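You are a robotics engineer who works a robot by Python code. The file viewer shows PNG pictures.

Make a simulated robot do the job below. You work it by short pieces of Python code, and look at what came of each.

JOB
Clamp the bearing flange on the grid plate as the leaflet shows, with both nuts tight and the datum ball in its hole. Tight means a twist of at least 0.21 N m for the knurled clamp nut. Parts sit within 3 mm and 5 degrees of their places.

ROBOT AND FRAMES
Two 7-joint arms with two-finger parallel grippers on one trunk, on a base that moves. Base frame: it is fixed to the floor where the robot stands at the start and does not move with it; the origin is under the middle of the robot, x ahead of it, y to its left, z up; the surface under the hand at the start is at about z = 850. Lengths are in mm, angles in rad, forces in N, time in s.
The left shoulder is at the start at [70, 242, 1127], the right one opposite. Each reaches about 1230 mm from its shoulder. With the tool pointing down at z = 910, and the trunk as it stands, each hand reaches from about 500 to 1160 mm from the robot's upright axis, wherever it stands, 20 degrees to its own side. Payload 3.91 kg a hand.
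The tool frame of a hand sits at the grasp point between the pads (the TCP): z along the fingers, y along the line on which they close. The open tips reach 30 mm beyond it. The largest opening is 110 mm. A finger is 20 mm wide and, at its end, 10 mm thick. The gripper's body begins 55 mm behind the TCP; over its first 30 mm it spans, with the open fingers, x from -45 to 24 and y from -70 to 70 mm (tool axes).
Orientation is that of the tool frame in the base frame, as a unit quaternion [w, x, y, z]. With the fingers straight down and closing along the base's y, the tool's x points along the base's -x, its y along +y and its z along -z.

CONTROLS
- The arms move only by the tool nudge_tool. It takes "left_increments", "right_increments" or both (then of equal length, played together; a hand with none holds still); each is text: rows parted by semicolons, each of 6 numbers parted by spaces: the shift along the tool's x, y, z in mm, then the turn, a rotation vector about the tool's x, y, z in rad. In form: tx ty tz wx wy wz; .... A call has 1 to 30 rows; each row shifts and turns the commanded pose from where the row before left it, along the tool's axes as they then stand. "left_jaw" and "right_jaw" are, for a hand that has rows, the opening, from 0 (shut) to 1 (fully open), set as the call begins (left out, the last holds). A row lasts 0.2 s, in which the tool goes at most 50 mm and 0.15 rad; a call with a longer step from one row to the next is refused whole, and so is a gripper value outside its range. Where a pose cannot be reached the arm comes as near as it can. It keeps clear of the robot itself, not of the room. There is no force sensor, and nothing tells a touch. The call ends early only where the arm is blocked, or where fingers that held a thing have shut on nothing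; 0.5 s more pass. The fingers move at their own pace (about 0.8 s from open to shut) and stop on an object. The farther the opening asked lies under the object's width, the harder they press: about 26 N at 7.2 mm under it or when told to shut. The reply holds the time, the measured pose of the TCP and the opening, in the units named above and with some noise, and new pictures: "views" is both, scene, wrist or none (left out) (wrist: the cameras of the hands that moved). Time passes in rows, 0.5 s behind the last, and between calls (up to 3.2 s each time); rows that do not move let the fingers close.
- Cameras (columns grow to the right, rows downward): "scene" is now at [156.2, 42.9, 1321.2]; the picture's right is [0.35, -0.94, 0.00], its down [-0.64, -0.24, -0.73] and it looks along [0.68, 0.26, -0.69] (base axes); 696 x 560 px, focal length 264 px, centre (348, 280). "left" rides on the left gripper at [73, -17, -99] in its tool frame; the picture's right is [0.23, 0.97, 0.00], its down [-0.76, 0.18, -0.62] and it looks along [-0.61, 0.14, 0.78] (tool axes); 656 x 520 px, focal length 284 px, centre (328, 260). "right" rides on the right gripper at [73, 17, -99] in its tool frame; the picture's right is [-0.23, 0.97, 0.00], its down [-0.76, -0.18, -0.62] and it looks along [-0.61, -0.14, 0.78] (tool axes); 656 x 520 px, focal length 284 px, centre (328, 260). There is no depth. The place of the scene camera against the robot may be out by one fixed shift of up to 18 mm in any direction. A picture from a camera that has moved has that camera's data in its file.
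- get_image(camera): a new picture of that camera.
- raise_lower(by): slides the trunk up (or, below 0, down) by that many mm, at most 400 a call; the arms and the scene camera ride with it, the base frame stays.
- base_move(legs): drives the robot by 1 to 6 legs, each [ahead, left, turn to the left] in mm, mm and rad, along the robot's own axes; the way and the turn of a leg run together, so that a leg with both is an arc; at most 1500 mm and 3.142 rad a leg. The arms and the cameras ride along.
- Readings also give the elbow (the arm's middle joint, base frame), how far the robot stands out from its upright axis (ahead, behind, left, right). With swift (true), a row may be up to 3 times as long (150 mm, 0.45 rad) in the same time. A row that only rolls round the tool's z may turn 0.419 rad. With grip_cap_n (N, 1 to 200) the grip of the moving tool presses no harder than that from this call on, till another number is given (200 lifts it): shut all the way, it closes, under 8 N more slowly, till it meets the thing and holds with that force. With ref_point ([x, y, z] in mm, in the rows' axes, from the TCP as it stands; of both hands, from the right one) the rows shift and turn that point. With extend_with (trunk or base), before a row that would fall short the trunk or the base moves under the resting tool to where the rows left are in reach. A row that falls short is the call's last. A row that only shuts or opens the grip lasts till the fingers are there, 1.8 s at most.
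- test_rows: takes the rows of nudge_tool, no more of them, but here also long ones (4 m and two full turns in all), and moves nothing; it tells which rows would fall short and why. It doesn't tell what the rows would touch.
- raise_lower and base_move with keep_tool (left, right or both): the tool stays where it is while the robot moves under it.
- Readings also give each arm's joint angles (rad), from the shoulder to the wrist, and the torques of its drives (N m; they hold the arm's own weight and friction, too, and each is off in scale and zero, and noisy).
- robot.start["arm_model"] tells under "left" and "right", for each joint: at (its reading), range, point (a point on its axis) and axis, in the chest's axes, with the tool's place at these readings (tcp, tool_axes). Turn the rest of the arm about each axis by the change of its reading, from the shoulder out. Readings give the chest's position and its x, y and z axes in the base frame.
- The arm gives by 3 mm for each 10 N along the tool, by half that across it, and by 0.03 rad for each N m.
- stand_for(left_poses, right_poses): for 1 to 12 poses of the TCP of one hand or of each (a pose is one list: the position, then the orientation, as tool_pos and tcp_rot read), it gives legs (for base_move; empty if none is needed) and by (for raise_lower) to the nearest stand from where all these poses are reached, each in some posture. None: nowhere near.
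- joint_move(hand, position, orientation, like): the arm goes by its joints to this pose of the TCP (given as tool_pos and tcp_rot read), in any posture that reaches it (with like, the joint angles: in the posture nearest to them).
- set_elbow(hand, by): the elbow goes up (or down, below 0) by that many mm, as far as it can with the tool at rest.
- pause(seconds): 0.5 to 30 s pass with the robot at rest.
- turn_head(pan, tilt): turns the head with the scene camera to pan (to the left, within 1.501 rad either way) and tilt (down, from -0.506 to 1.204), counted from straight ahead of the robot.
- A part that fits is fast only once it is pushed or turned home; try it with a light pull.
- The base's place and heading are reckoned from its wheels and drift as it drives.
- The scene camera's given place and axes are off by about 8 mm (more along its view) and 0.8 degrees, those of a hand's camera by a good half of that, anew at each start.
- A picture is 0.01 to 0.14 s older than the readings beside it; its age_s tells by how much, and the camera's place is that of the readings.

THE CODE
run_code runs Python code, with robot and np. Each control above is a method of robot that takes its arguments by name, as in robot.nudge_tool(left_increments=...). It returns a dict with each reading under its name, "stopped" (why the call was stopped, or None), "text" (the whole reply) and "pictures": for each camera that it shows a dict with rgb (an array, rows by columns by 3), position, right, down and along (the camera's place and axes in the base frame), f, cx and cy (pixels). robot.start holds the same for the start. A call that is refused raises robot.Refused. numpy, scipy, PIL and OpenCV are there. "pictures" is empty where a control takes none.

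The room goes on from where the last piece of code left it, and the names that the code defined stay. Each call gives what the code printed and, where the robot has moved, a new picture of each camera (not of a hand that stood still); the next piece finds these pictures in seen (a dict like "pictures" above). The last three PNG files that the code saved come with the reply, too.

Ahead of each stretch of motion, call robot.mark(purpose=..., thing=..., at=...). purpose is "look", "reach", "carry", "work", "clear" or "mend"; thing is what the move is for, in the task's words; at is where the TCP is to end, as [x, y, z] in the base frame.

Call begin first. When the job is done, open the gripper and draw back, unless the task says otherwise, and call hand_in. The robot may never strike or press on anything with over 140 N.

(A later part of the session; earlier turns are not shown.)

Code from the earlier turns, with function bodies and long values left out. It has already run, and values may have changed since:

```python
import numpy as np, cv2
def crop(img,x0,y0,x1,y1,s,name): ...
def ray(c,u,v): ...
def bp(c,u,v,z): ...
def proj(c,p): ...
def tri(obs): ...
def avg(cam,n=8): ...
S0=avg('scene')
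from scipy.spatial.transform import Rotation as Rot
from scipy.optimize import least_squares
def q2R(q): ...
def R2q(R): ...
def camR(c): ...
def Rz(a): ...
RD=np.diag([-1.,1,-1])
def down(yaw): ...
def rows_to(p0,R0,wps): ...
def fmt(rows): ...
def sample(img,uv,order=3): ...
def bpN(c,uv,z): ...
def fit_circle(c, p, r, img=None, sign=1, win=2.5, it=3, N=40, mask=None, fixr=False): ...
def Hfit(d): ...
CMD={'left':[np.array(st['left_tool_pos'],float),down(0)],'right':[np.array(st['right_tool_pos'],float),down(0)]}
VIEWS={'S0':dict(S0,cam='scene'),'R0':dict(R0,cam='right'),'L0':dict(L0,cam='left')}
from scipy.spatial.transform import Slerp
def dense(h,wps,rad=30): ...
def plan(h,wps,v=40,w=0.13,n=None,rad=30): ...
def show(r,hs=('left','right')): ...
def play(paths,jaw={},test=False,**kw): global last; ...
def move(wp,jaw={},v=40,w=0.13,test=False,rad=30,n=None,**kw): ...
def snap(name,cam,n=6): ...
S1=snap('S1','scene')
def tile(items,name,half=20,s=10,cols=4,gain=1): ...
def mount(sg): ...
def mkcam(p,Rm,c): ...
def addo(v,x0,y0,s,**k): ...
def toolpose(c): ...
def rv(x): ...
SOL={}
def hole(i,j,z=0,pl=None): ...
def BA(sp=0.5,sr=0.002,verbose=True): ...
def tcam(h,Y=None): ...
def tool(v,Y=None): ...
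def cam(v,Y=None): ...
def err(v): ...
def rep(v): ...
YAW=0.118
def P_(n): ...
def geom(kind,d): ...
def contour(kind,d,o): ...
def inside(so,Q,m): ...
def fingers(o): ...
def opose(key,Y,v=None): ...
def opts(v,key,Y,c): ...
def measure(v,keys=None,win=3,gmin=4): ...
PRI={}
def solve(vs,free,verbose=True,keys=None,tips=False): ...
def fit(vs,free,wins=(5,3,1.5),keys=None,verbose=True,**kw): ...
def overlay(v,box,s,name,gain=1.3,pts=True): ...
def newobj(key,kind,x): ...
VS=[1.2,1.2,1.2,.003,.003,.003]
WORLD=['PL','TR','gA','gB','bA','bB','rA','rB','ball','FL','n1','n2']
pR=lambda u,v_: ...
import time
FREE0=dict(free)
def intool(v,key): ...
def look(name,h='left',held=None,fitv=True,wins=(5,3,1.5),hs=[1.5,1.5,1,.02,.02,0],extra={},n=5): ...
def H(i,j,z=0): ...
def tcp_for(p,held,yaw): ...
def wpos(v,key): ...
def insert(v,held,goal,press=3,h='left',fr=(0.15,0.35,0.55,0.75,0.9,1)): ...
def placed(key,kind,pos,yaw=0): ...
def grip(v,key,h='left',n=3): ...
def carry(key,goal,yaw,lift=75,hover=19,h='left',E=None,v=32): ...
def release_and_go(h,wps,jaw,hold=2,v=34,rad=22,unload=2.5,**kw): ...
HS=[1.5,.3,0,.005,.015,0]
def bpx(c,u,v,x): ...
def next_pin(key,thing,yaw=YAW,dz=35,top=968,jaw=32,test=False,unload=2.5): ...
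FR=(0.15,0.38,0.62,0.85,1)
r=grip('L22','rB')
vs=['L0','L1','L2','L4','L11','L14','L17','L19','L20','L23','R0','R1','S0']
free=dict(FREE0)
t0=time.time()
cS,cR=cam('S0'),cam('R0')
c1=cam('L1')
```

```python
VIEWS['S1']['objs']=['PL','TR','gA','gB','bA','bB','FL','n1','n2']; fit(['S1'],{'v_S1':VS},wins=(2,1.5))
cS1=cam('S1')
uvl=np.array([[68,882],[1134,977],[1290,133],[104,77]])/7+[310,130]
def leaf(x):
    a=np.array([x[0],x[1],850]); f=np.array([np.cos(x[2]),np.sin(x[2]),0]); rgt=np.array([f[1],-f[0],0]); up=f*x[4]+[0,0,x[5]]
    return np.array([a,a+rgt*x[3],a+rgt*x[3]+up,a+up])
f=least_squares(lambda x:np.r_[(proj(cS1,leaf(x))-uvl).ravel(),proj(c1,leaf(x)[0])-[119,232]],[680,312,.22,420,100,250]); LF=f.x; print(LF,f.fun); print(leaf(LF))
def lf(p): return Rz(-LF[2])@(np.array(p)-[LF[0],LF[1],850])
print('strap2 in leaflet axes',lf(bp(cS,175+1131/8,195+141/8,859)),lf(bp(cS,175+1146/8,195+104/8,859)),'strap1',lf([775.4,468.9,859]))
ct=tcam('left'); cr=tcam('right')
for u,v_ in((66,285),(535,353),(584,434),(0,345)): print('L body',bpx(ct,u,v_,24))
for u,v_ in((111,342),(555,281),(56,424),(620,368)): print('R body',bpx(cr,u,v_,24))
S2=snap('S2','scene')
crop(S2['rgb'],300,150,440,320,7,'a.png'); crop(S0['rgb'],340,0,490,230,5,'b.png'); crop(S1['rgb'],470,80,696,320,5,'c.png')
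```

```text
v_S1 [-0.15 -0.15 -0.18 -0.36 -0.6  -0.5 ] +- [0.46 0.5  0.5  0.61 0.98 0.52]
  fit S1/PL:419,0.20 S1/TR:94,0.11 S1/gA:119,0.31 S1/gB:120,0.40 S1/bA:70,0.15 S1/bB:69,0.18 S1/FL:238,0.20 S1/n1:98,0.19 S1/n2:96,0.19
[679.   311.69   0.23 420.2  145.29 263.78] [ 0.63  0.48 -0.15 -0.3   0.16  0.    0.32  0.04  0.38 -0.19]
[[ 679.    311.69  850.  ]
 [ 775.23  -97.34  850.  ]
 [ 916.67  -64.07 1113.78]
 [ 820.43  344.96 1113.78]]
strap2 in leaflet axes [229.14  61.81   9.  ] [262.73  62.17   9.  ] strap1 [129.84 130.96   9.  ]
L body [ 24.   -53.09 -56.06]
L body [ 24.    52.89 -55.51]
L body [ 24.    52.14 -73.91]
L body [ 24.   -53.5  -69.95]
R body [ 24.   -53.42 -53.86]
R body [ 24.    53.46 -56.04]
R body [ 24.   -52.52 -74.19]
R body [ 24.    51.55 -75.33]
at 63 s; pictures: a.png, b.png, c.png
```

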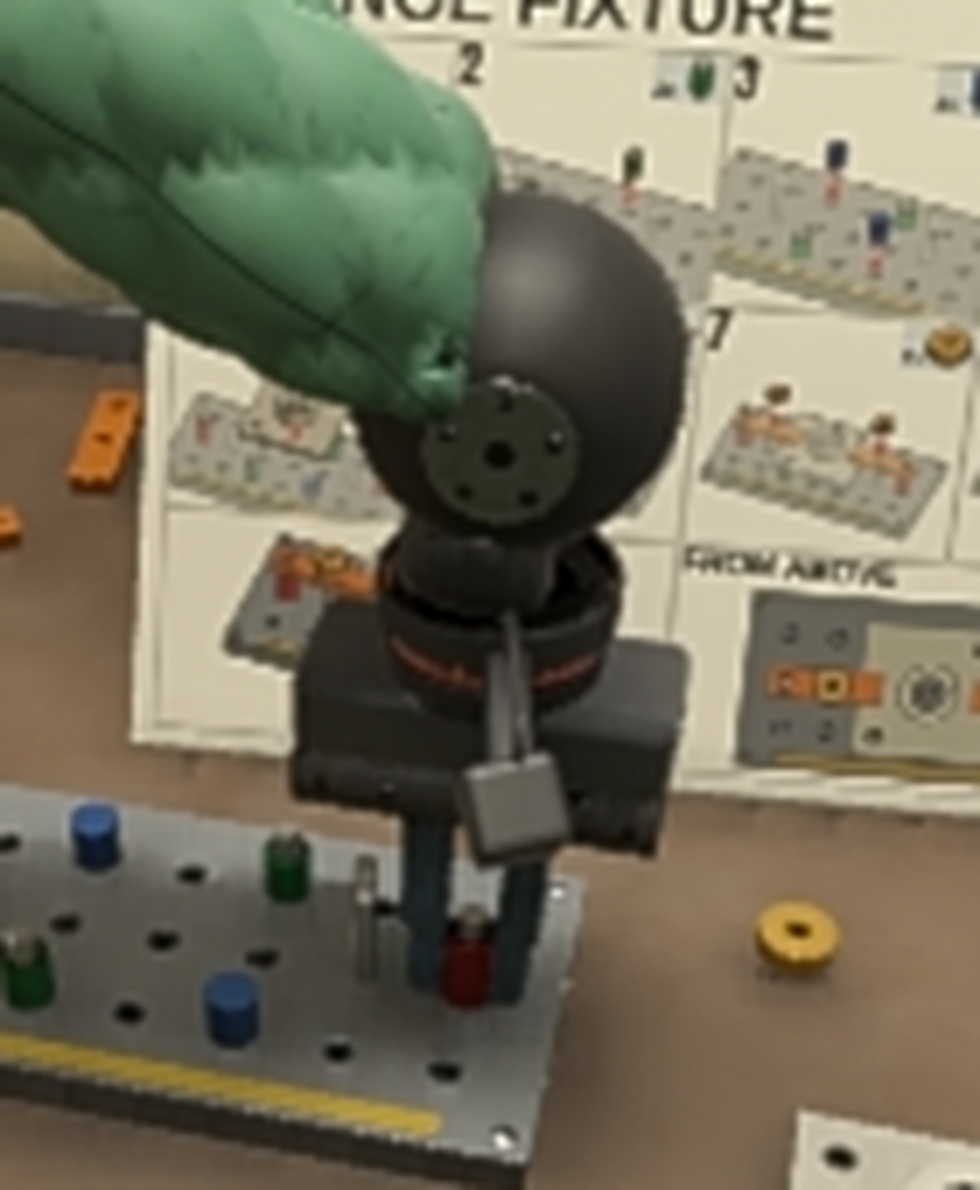

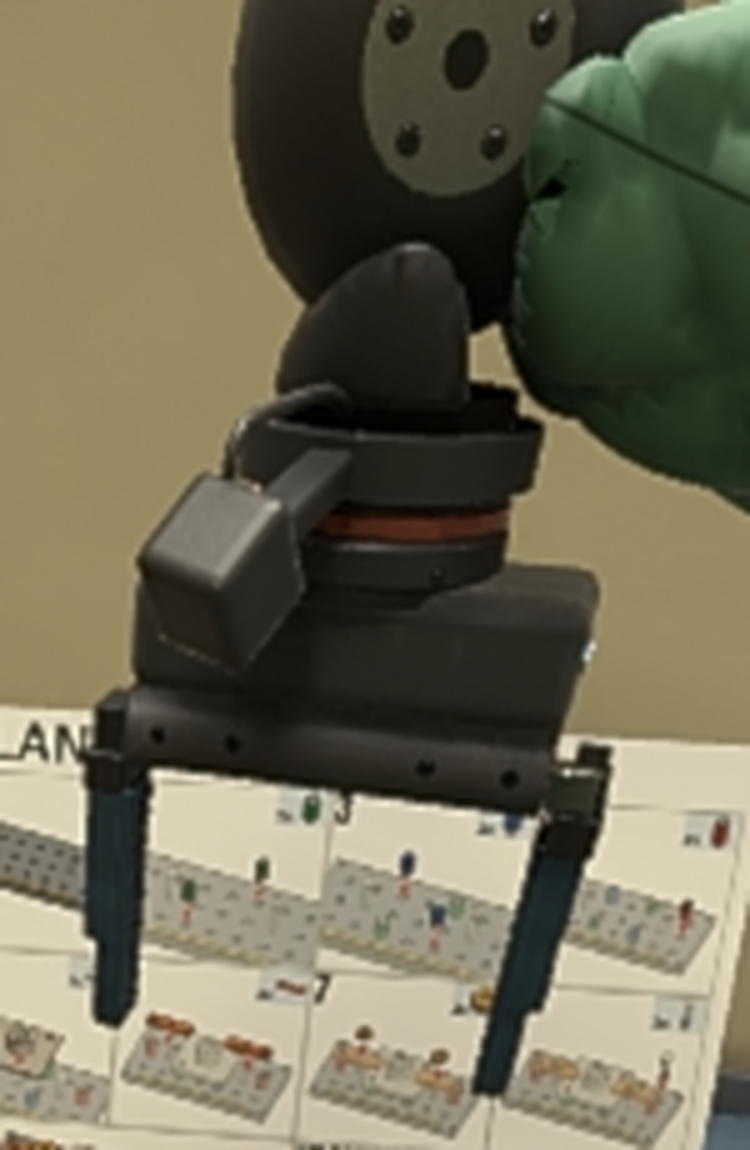

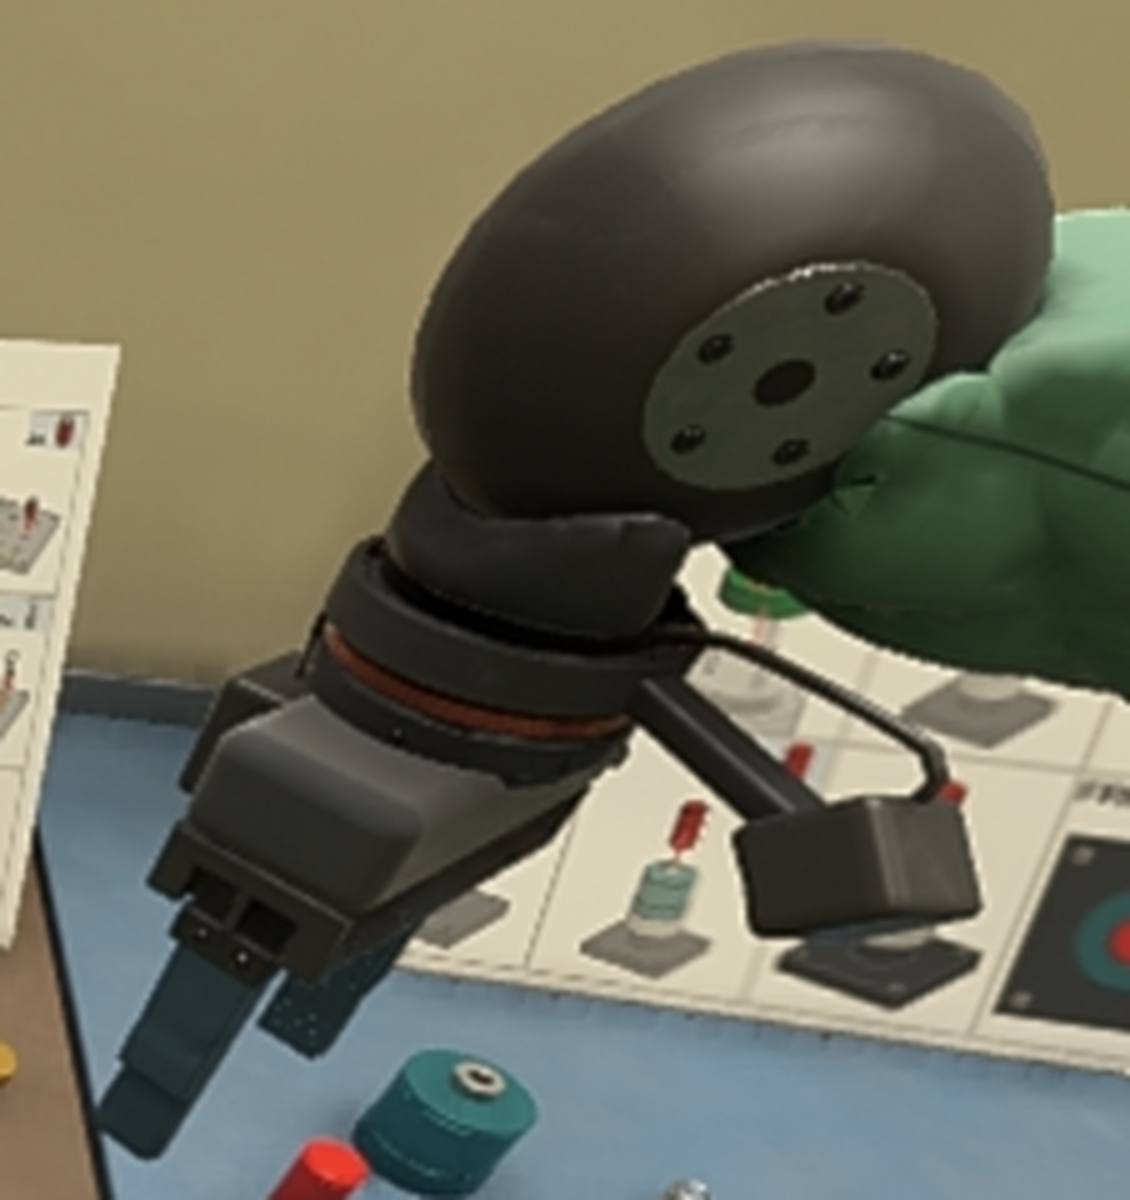

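```python
def dense(h,wps,rad=30):
    pts=[CMD[h][0]]+[np.array(w[0],float) for w in wps]; Rs=[CMD[h][1]]
    for w in wps: Rs.append(Rs[-1] if w[1] is None else w[1])
    rad=[rad]*len(wps) if np.isscalar(rad) else rad
    seg=[max(np.linalg.norm(pts[i+1]-pts[i]),1e-6) for i in range(len(wps))]
    cum=np.r_[0,np.cumsum(seg)]; sl=Slerp(cum,Rot.from_matrix(Rs))
    s=np.unique(np.concatenate([np.linspace(cum[i],cum[i+1],200) for i in range(len(seg))])); s=np.clip(s,0,cum[-1])
    Pp=np.stack([np.interp(s,cum,np.array(pts)[:,k]) for k in range(3)],1)
    for i in range(1,len(pts)-1):
        r=min(rad[i-1],seg[i-1]/2,seg[i]/2); m=np.abs(s-cum[i])<r; t=((s[m]-cum[i]+r)/(2*r))[:,None]
        a=pts[i]+(pts[i-1]-pts[i])/seg[i-1]*r; b=pts[i]+(pts[i+1]-pts[i])/seg[i]*r
        Pp[m]=(1-t)**2*a+2*t*(1-t)*pts[i]+t**2*b
    return s,Pp,sl
def relpath(h,wps,hold=2,v=34,rad=22,unload=2.5,n=None):
    p,Rm=CMD[h]; CMD[h]=[p+[0,0,unload],Rm]; path=[(p+[0,0,unload*0.8],Rm)]+[tuple(CMD[h])]*(hold-1)+plan(h,wps,v=v,rad=rad,n=n); CMD[h]=[p,Rm]; return path
newobj('s1','strap',[775.4,468.9,850,0,0,-0.89]); newobj('s2','strap',[887.5,424.3,850,0,0,0.24]); SOL['d_strap']=np.array([-38,46,10,9,4.8,5.4]); PRI['d_strap']=SOL['d_strap'].copy()
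p=CMD['left'][0]
pl_=relpath('left',[([p[0],p[1],980],None),([625,415,980],down(-0.5)),([776,468,955],down(-0.89))],rad=[20,70,0])
ER=np.array([-1.5,0.2,1.3]); yF=SOL['FL'][5]-np.pi/4; tg=SOL['FL'][:3]+[0,0,43]
pr_=plan('right',[(tg-ER+[0,0,60],down(yF)),(tg-ER,None)],n=len(pl_)-4); pr_=[tuple(CMD['right'])]*4+pr_
play({'left':pl_,'right':pr_},test=True)
robot.mark(purpose='reach',thing='bearing flange (the left hand leaves for the first clamp strap)',at=tg.tolist())
play({'left':pl_,'right':pr_},jaw={'left':27})
R2=look('R2','right'); print(intool('R2','FL'))
L25=look('L25',fitv=False)
overlay('R2',(150,30,550,340),3.5,'a.png'); crop(L25['rgb'],200,80,460,320,5,'b.png')
```

```text
19 rows every row is in reach
t 67.4 stopped None chest [10.9, 3.7, 1125.7]
left cmd [776. 468. 955.] meas-cmd [ 0.6 -3.5  1.5] rot(mrad) [-1.72 -3.61  2.97] open 26.5
   q [-0.904, 2.159, 0.707, 1.735, 1.88, -1.239, -0.34] tq [48.63, 14.32, 23.91, -4.66, 0.03, -0.3, -0.17] elbow [335.4, 677.5, 1300.6]
right cmd [525.63 -31.65 891.7 ] meas-cmd [-1.63 -0.35  1.  ] rot(mrad) [ 1.71 -3.62  3.31] open 72.0
   q [1.398, 0.635, -1.484, 2.306, -1.696, 1.651, -2.368] tq [42.4, -0.05, 13.8, 1.26, -0.05, 0.14, 0.33] elbow [519.5, -534.3, 1053.7]
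v_R2 [-0.04 -1.74 -1.68 -1.5   1.14  2.6 ] +- [0.28 0.29 0.41 2.39 2.1  1.84]
  fit R2/FL:40,0.22 R2/n2:65,0.20
R2 tool [523.97 -33.63 890.81] err [-1.66 -1.97 -0.89] rot mrad [-1.27 -1.83  5.93] | vs given [-0.04 -1.74 -1.68 -1.5   1.14  2.6 ] | vs meas [-0.03 -1.63 -1.89]
[  1.78   1.34 -40.81]
L25 tool [775.59 464.17 955.08] err [-0.41 -3.83  0.08] rot mrad [-1.11 -0.52  1.77] | vs given [0. 0. 0. 0. 0. 0.] | vs meas [-1.01 -0.33 -1.42]
at 67 s; pictures: scene, right, left, a.png, b.png
```

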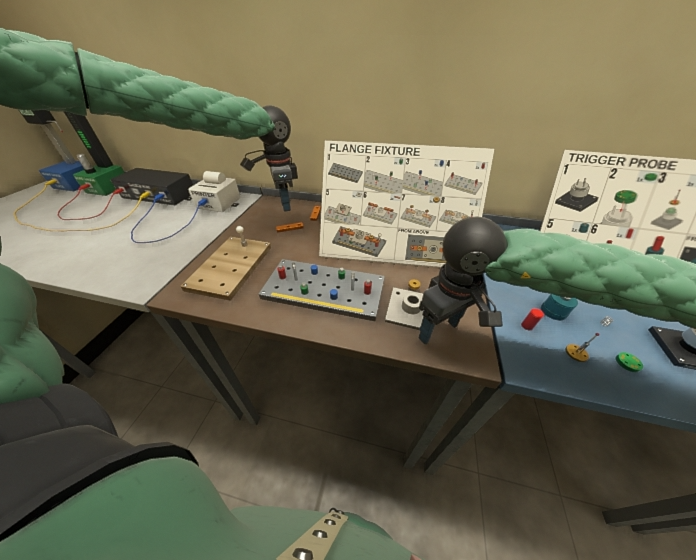

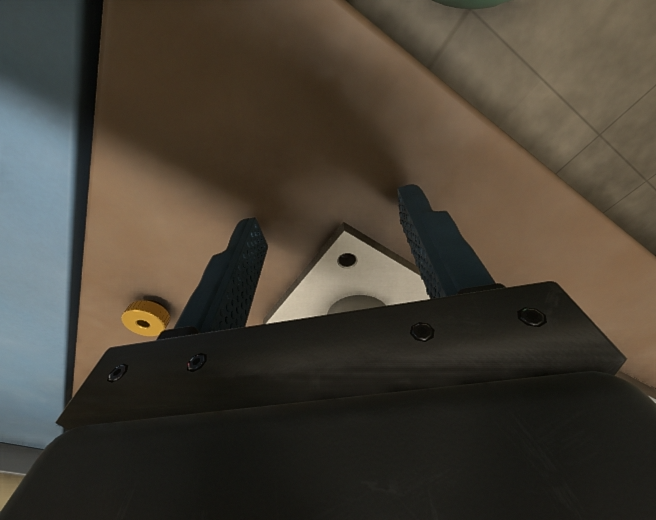

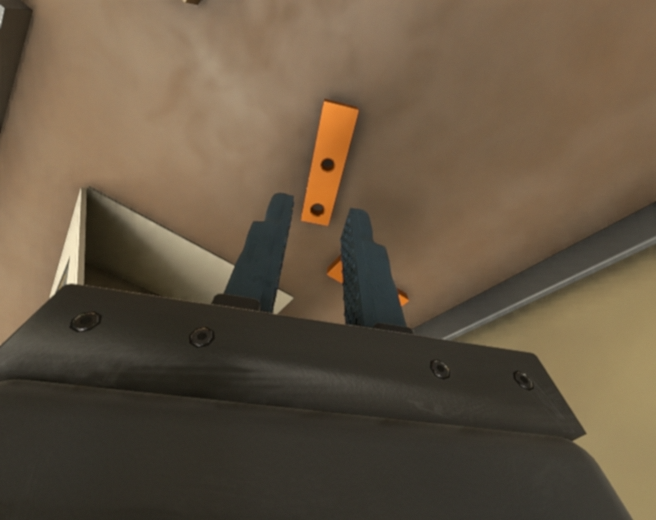

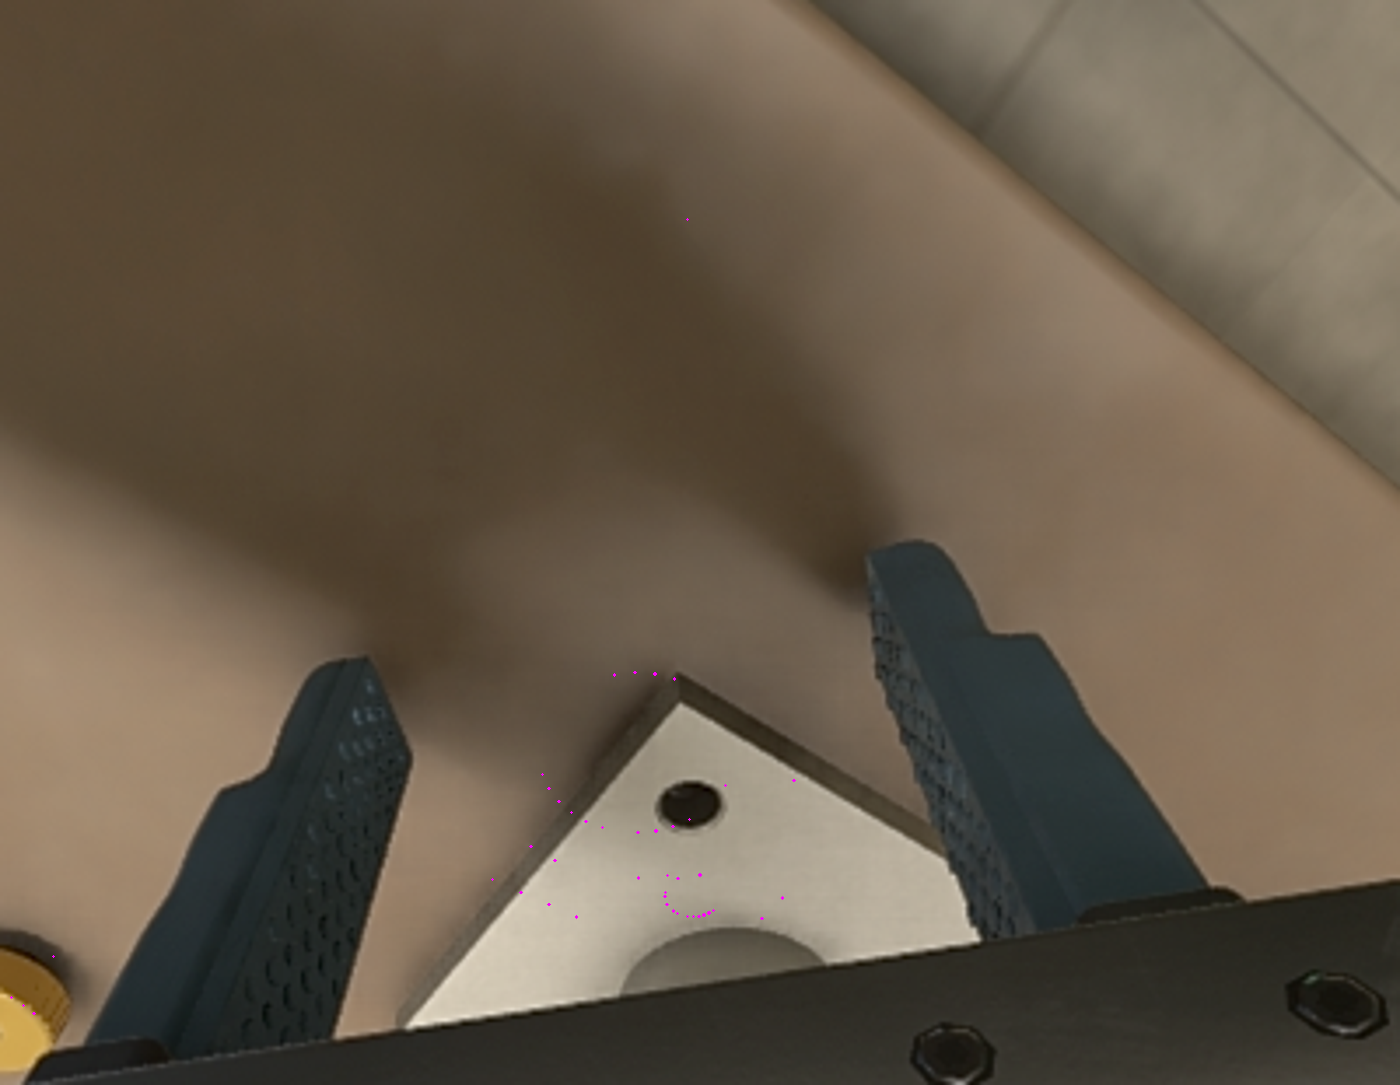

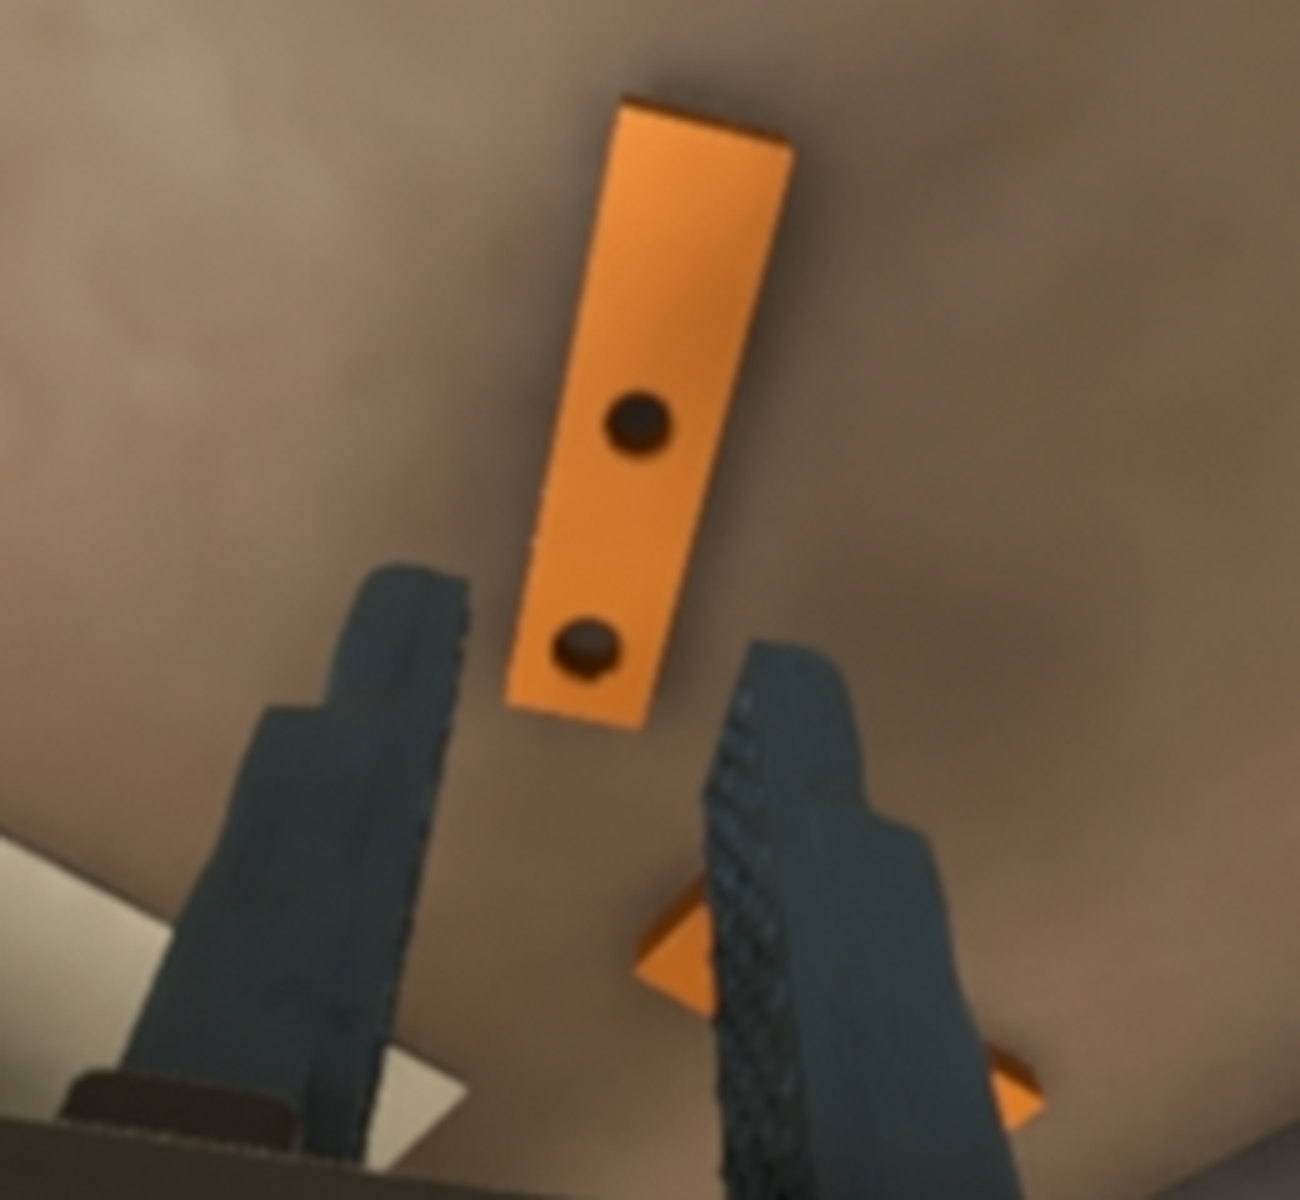

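```python
SOL['v_R2']=np.zeros(6); c=cam('R2')
hp=bp(c,150+690/3.5,30+805/3.5,857.5); cp=bp(c,150+681/3.5,30+702/3.5,857.5); e1=bp(c,150+410/3.5,30+1025/3.5,857.5); e2=bp(c,150+940/3.5,30+860/3.5,857.5)
print(hp,cp,np.arctan2(*(e1-cp)[1::-1]),np.arctan2(*(e2-cp)[1::-1]))
ya=np.arctan2(*(e2-cp)[1::-1]); cen=hp-Rz(ya)@[-36,36,0]
newobj('FL2','flange',[cen[0],cen[1],850,0,0,ya]); WORLD[WORLD.index('FL')]='FL2'; VIEWS['R2']['objs']=list(WORLD)
fit(['R2'],{'v_R2':VS,'FL2':[5,5,0,0,0,.05]},wins=(5,3,1.5)); rep('R2'); print(intool('R2','FL2'))
S3=snap('S3','scene'); S3['objs']=[k for k in WORLD if k not in('n2',)]; SOL['v_S3']=np.zeros(6)
fit(['S3'],{'v_S3':VS},wins=(2,1.5))
overlay('S3',(250,230,500,370),6,'a.png',gain=1.1)
crop(S2['rgb'],250,230,500,370,6,'b.png')
print(last['text'])
print([np.round(p[0],1).tolist() for p in pr_])
```

```text
[541.59  -4.04 857.5 ] [526.49 -18.63 857.5 ] 0.06482664752437498 1.6191907306490552
v_R2 [ 0.92 -1.33 -2.07  0.27  1.06 -0.91] +- [0.78 0.41 0.55 2.25 2.57 2.68]
FL2 [ 574.96   32.13  850.      0.      0.   1640.48] +- [0.65 0.41 4.72]
  fit R2/TR:1,0.06 R2/n2:66,0.20 R2/FL2:75,0.38
R2 tool [524.92 -33.22 890.42] err [-0.71 -1.56 -1.28] rot mrad [ 0.49 -1.91  2.42] | vs given [ 0.92 -1.33 -2.07  0.27  1.06 -0.91] | vs meas [ 0.92 -1.22 -2.28]
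[ 82.2    2.83 -40.55]
v_S3 [-0.2  -0.23  1.04 -1.14  0.42 -0.41] +- [0.56 0.49 0.59 0.65 1.1  0.63]
  fit S3/PL:332,0.20 S3/TR:98,0.10 S3/ball:108,0.28 S3/FL2:177,0.31 S3/n1:95,0.19 S3/gA_p:114,0.28 S3/gB_p:121,0.31 S3/bA_p:70,0.20 S3/bB_p:66,0.17 S3/rA_p:127,0.40 S3/rB_p:109,0.32
t: 67.4
left_tool_pos: [776.6, 464.5, 956.5]
left_tcp_rot: [0.002, 0.429, 0.903, 0.0]
left_opening: 26.5
left_joint angles: [-0.904, 2.159, 0.707, 1.735, 1.88, -1.239, -0.34]
left_joint torques: [48.63, 14.32, 23.91, -4.66, 0.03, -0.3, -0.17]
left_elbow: [335.4, 677.5, 1300.6]
right_tool_pos: [524.0, -32.0, 892.7]
right_tcp_rot: [0.002, -0.428, 0.904, 0.0]
right_opening: 72.0
right_joint angles: [1.398, 0.635, -1.484, 2.306, -1.696, 1.651, -2.368]
right_joint torques: [42.4, -0.05, 13.8, 1.26, -0.05, 0.14, 0.33]
right_elbow: [519.5, -534.3, 1053.7]
left joints allow a turn about the tool's z of: [2.618, -3.665]
right joints allow a turn about the tool's z of: [5.411, -0.524]
trunk travel left (down, up): [-572.0, 368.0]
robot x, y, heading: [1.9, -0.3, -0.001]
stands out: [839.0, 270.0, 780.0, 612.0]
chest position: [10.9, 3.7, 1125.7]
chest axes: [[1.0, -0.0001, -0.0091], [0.0001, 1.0, -0.0022], [0.0091, 0.0022, 1.0]]
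head pan, tilt: [0.361, 0.747]
[[500.0, -110.0, 1050.0], [500.0, -110.0, 1050.0], [500.0, -110.0, 1050.0], [500.0, -110.0, 1050.0], [501.0, -107.1, 1046.3], [502.9, -101.3, 1039.0], [505.7, -92.5, 1028.1], [508.6, -83.8, 1017.1], [511.4, -75.1, 1006.2], [514.3, -66.3, 995.2], [517.1, -57.6, 984.3], [520.0, -48.9, 973.3], [522.5, -41.3, 961.5], [524.3, -35.7, 948.4], [525.3, -32.5, 934.6], [525.6, -31.7, 920.3], [525.6, -31.7, 906.0], [525.6, -31.7, 896.5], [525.6, -31.7, 891.7]]
at 67 s; pictures: a.png, b.png
```

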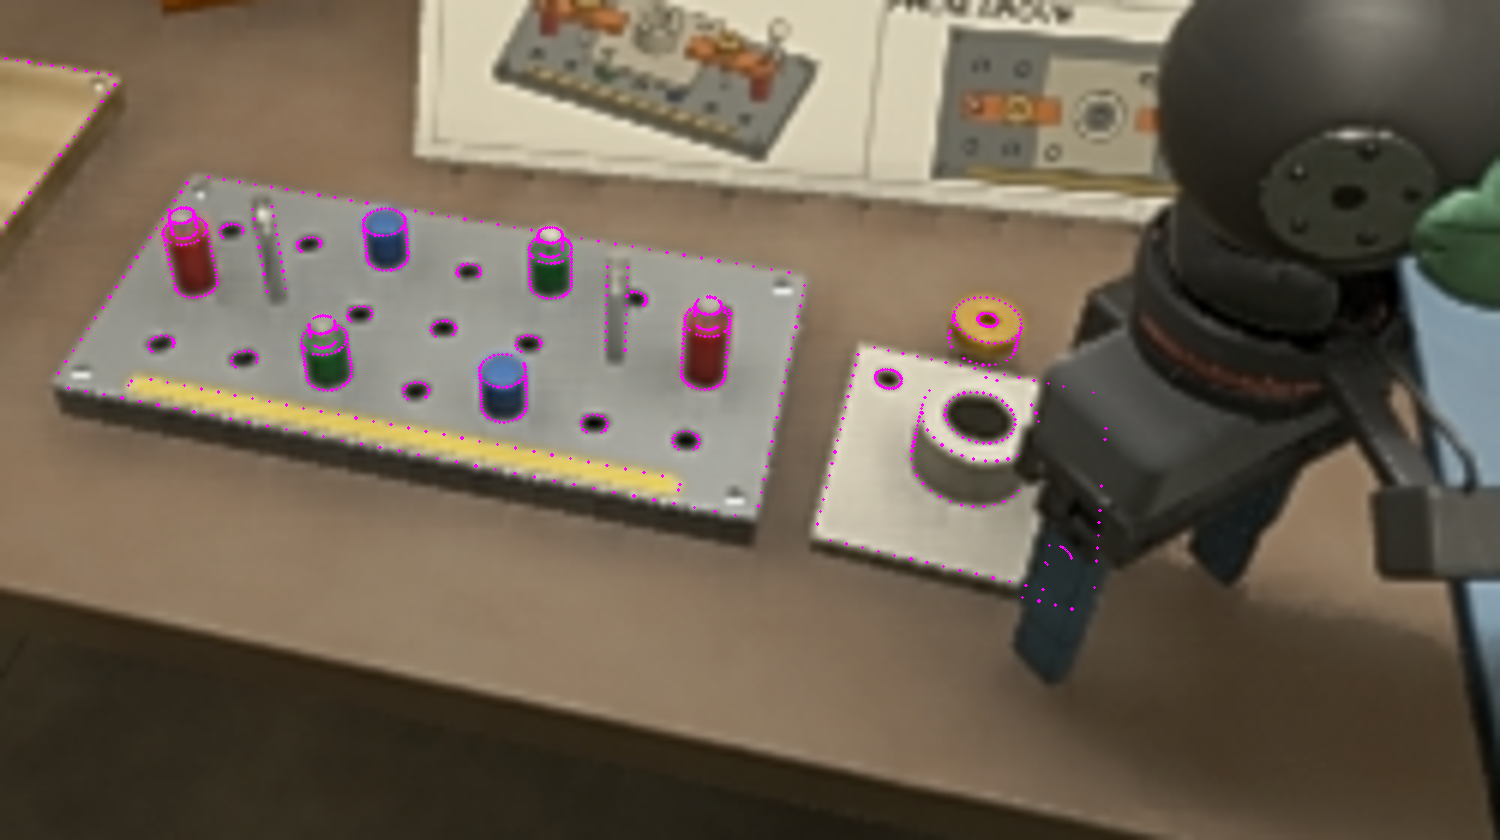

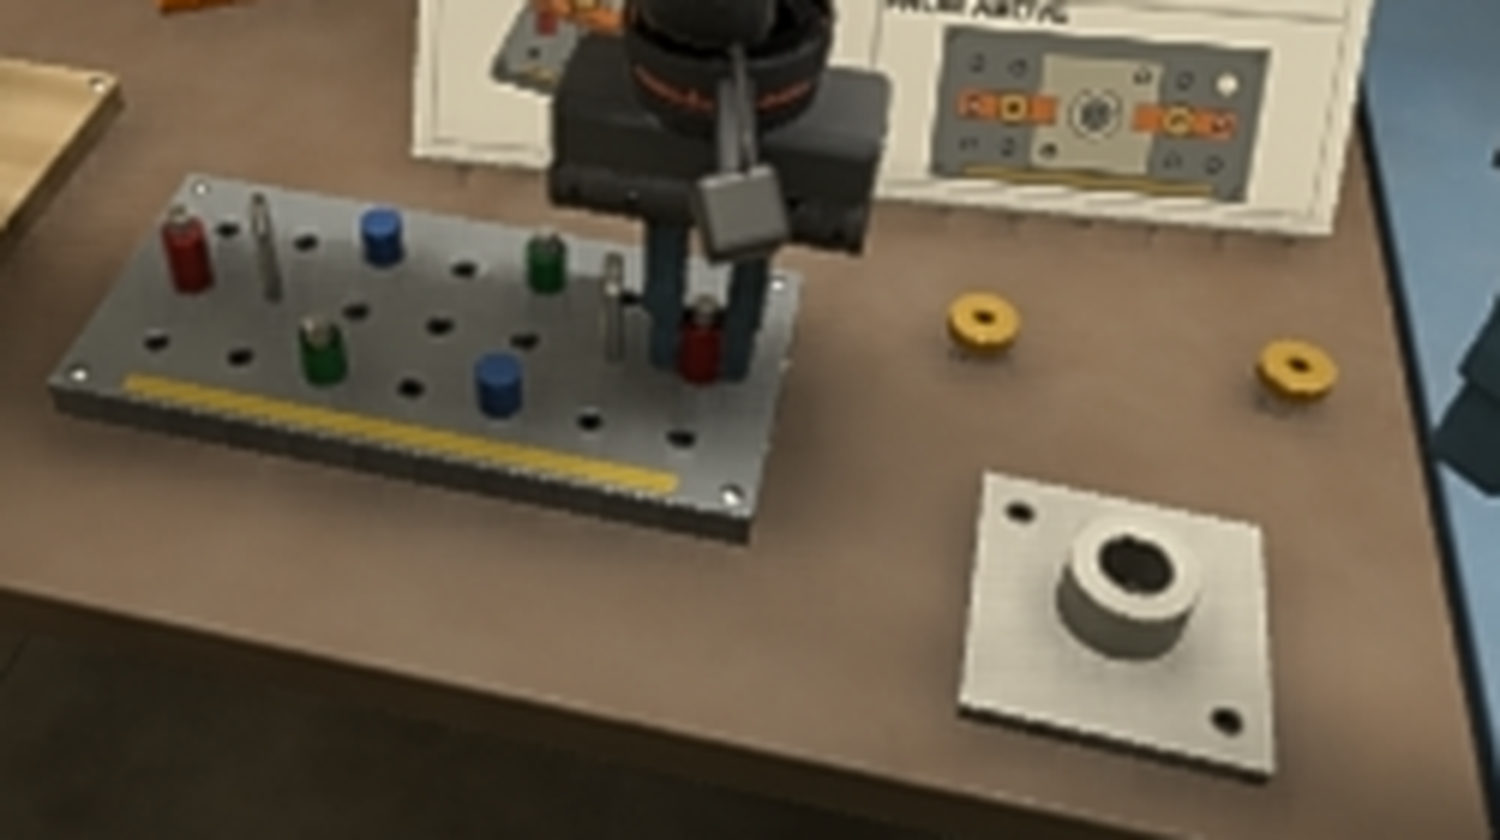

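```python
ER=np.array([-1.0,-1.0,-0.3]); yF=SOL['FL2'][5]-np.pi/4; tg=SOL['FL2'][:3]+[0,0,43]
robot.mark(purpose='reach',thing='bearing flange, at its new place',at=tg.tolist())
p=CMD['right'][0]; q=tg-ER
move({'right':[(p+(q-p)*0.12+[0,0,14],None),(p+(q-p)*0.8+[0,0,12],down(yF)),(q,None)]},v=22,rad=20)
R3=look('R3','right',extra={'FL2':[2,2,0,0,0,.02]}); print(intool('R3','FL2'))
overlay('R3',(150,30,550,340),3.5,'a.png')
```

```text
t 69.1 stopped None chest [10.7, 4.1, 1124.4]
right cmd [575.96  33.13 893.3 ] meas-cmd [-1.96  0.37  0.2 ] rot(mrad) [-6.96  5.62  5.12] open 72.0
   q [1.421, 0.497, -1.492, 2.138, -1.682, 1.651, -2.37] tq [45.24, -0.67, 14.87, 1.83, -0.11, -0.06, 0.21] elbow [559.1, -468.0, 1056.1]
v_R3 [-0.9  -2.01 -1.32  0.98  1.34  1.03] +- [0.12 0.17 0.08 1.08 1.39 0.81]
FL2 [ 574.07   32.61  850.      0.      0.   1631.64] +- [0.1  0.15 1.2 ]
  fit R3/PL:18,0.22 R3/FL2:204,0.27 R3/n1:37,0.49 R3/n2:87,0.47
R3 tool [573.04  32.02 892.4 ] err [-2.93 -1.12 -0.9 ] rot mrad [-6.9   6.99  3.92] | vs given [-0.9  -2.01 -1.32  0.98  1.34  1.03] | vs meas [-0.96 -1.48 -1.1 ]
[  1.54  -0.43 -42.38]
at 69 s; pictures: scene, right, a.png
```

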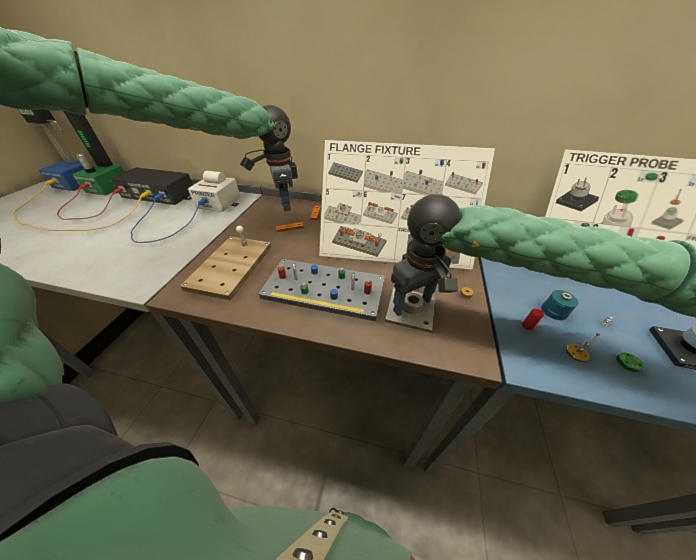

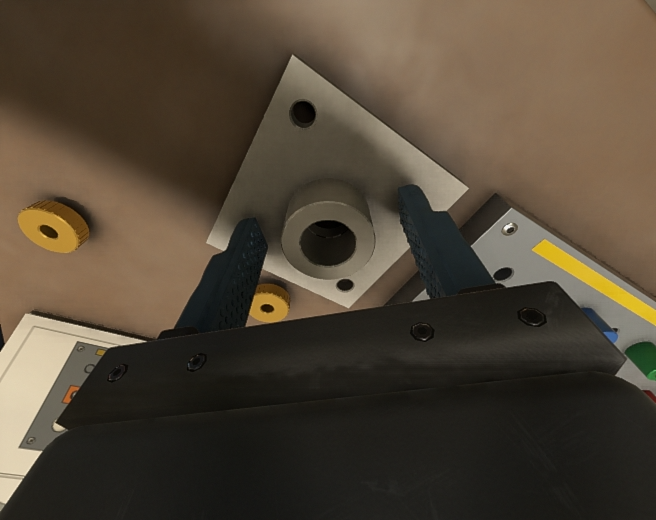

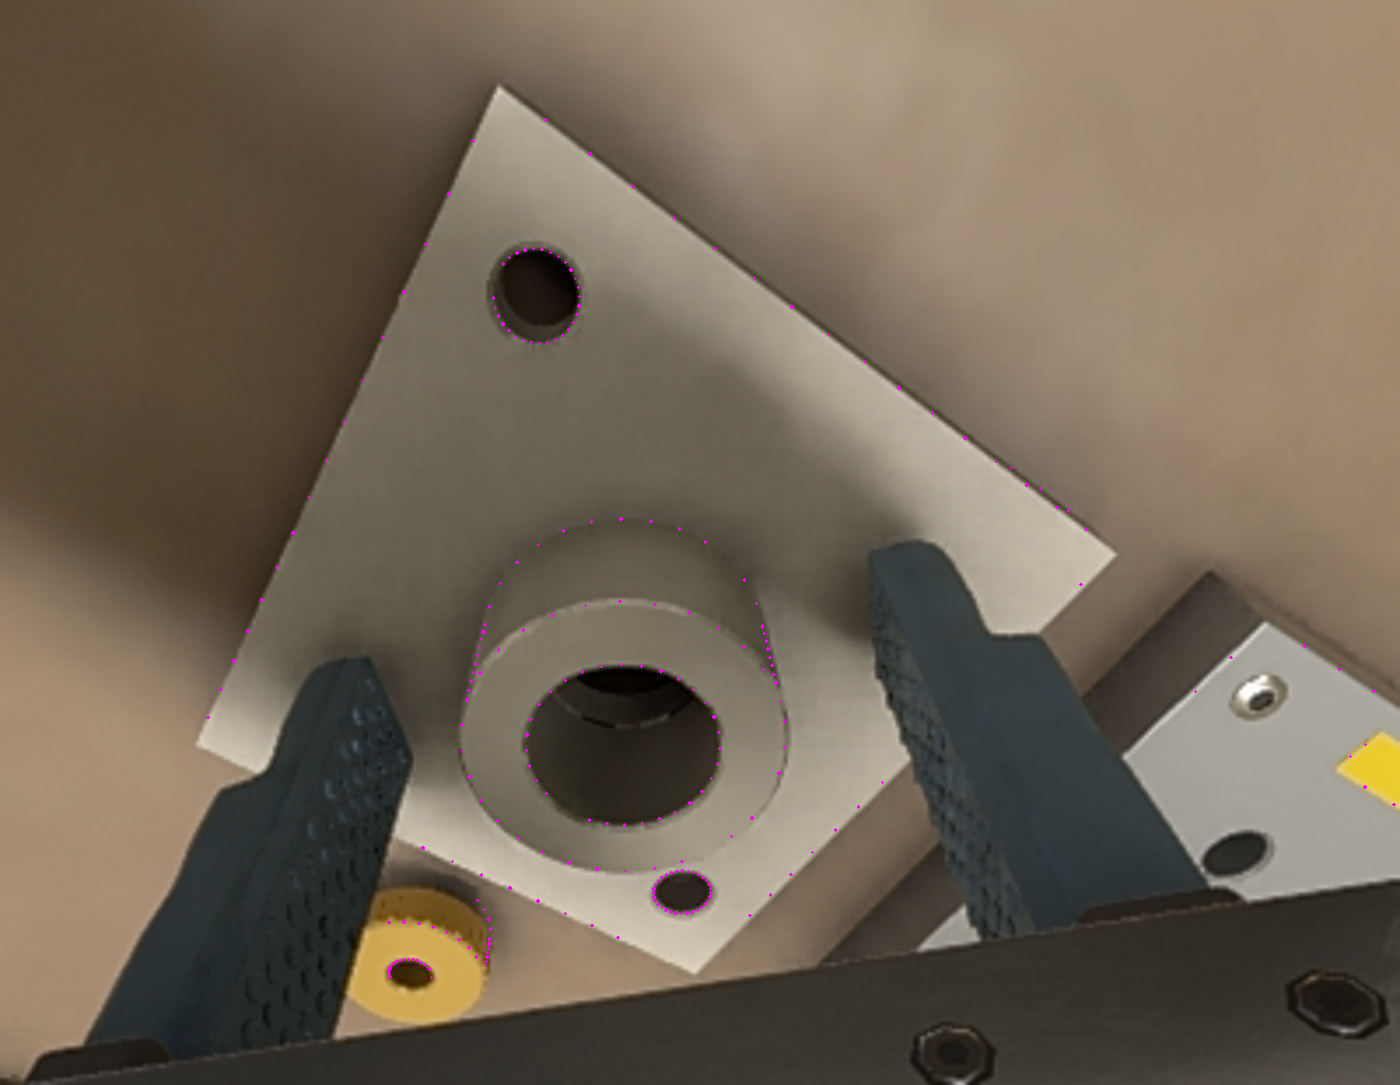

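```python
def heldpose(v,key):
    p,Rm=opose(key,SOL,v); tp,tR=tool(v); A=(tR@RD).T; Rr=A@Rm; ya=np.arctan2(Rr[1,0],Rr[0,0]); t=Rot.from_matrix(Rr@Rz(-ya)).as_rotvec()
    return np.r_[A@(p-tp),t[0],t[1],ya]
hp=heldpose('R3','FL2'); print(hp*[1,1,1,1e3,1e3,1e3])
p,Rm=CMD['right']
r=play({'right':[(p+Rm@RD@[hp[0],hp[1],0],Rm)]*4},jaw={'right':0})
newobj('h_FL','flange',[0,0,*hp[2:]]); WORLD.remove('FL2')
HF=[2,1,0.5,.01,.02,.03]
R4=look('R4','right',held='h_FL',hs=HF)
assert 39<r['right_opening']<45
yP=YAW-SOL['h_FL'][5]; tg=tcp_for(H(3,1,20),'h_FL',yP); print(yP,tg)
ER=np.array([-1.5,-0.5,-0.5]); p=CMD['right'][0]; q=tg-ER
wp={'right':[([p[0],p[1],996],None),([q[0],q[1],996],down(yP)),(q+[0,0,18],None)]}
move(wp,v=28,rad=22,test=True)
robot.mark(purpose='carry',thing='bearing flange',at=tg.tolist())
move(wp,v=28,rad=22)
R5=look('R5','right',held='h_FL',hs=HF)
def wpose(v,key):
    p,Rm=opose(key,SOL,v); ya=np.arctan2(Rm[1,0],Rm[0,0]); return p,Rot.from_matrix(Rm@Rz(-ya)).as_rotvec()*1e3,ya
a=wpose('R5','h_FL'); print(a[0]-H(3,1,20),a[1],a[2]-SOL['PL'][5])
overlay('R5',(60,0,600,340),2.8,'a.png')
```

```text
[  1.54  -0.43 -42.38  -0.76  -9.79 772.66]
t 70.3 stopped None chest [10.6, 4.1, 1124.4]
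right cmd [577.29  34.01 893.3 ] meas-cmd [-1.49 -0.01  1.2 ] rot(mrad) [-1.82 -0.83  3.3 ] open 43.8
   q [1.421, 0.499, -1.491, 2.136, -1.689, 1.648, -2.37] tq [45.31, -1.86, 15.54, -0.12, 0.55, 0.42, -0.01] elbow [559.3, -466.3, 1054.9]
v_R4 [-1.16 -1.98 -0.13  1.89  3.79  1.42] +- [0.13 0.19 0.13 1.95 2.51 0.87]
  fit R4/PL:30,0.31 R4/n1:13,0.55 R4/n2:92,0.40
h_FL [  0.07  -0.23 -42.97   2.92  -0.87 772.54] +- [0.05 0.06 0.11 2.61 1.9  0.98]
  fit R4/h_FL:191,0.31
R4 tool [574.7   32.31 893.7 ] err [-2.59 -1.71  0.4 ] rot mrad [0.72 3.98 2.55] | vs given [-1.16 -1.98 -0.13  1.89  3.79  1.42] | vs meas [-1.1  -1.69 -0.8 ]
-0.6545357459834467 [563.33 246.84 928.97]
19 rows every row is in reach
t 74.6 stopped None chest [11.7, 4.7, 1129.2]
right cmd [564.83 247.34 947.47] meas-cmd [-0.63  0.66 -0.67] rot(mrad) [-4.43 -0.61  9.14] open 43.8
   q [1.517, 0.087, -1.492, 1.854, -1.613, 1.658, -0.731] tq [50.47, -2.85, 19.66, -0.08, -0.05, 0.03, 0.39] elbow [610.5, -253.9, 1104.4]
v_R5 [-2.55 -0.97 -0.83 -0.41 -1.55 -1.29] +- [0.14 0.08 0.11 0.91 1.61 0.52]
  fit R5/PL:165,0.20 R5/rA_p:38,0.75
h_FL [  0.18  -0.39 -42.63   2.89 -12.69 769.5 ] +- [0.06 0.06 0.12 2.43 2.25 1.24]
  fit R5/h_FL:174,0.34
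R5 tool [562.57 247.78 947.2 ] err [-2.25  0.44 -0.28] rot mrad [-3.19 -2.85  6.16] | vs given [-2.55 -0.97 -0.83 -0.41 -1.55 -1.29] | vs meas [-1.63 -0.22  0.4 ]
[-0.64  0.61 18.57] [ -8.55 -14.72  -0.07] 0.003002159603756105
at 75 s; pictures: scene, right, a.png
```

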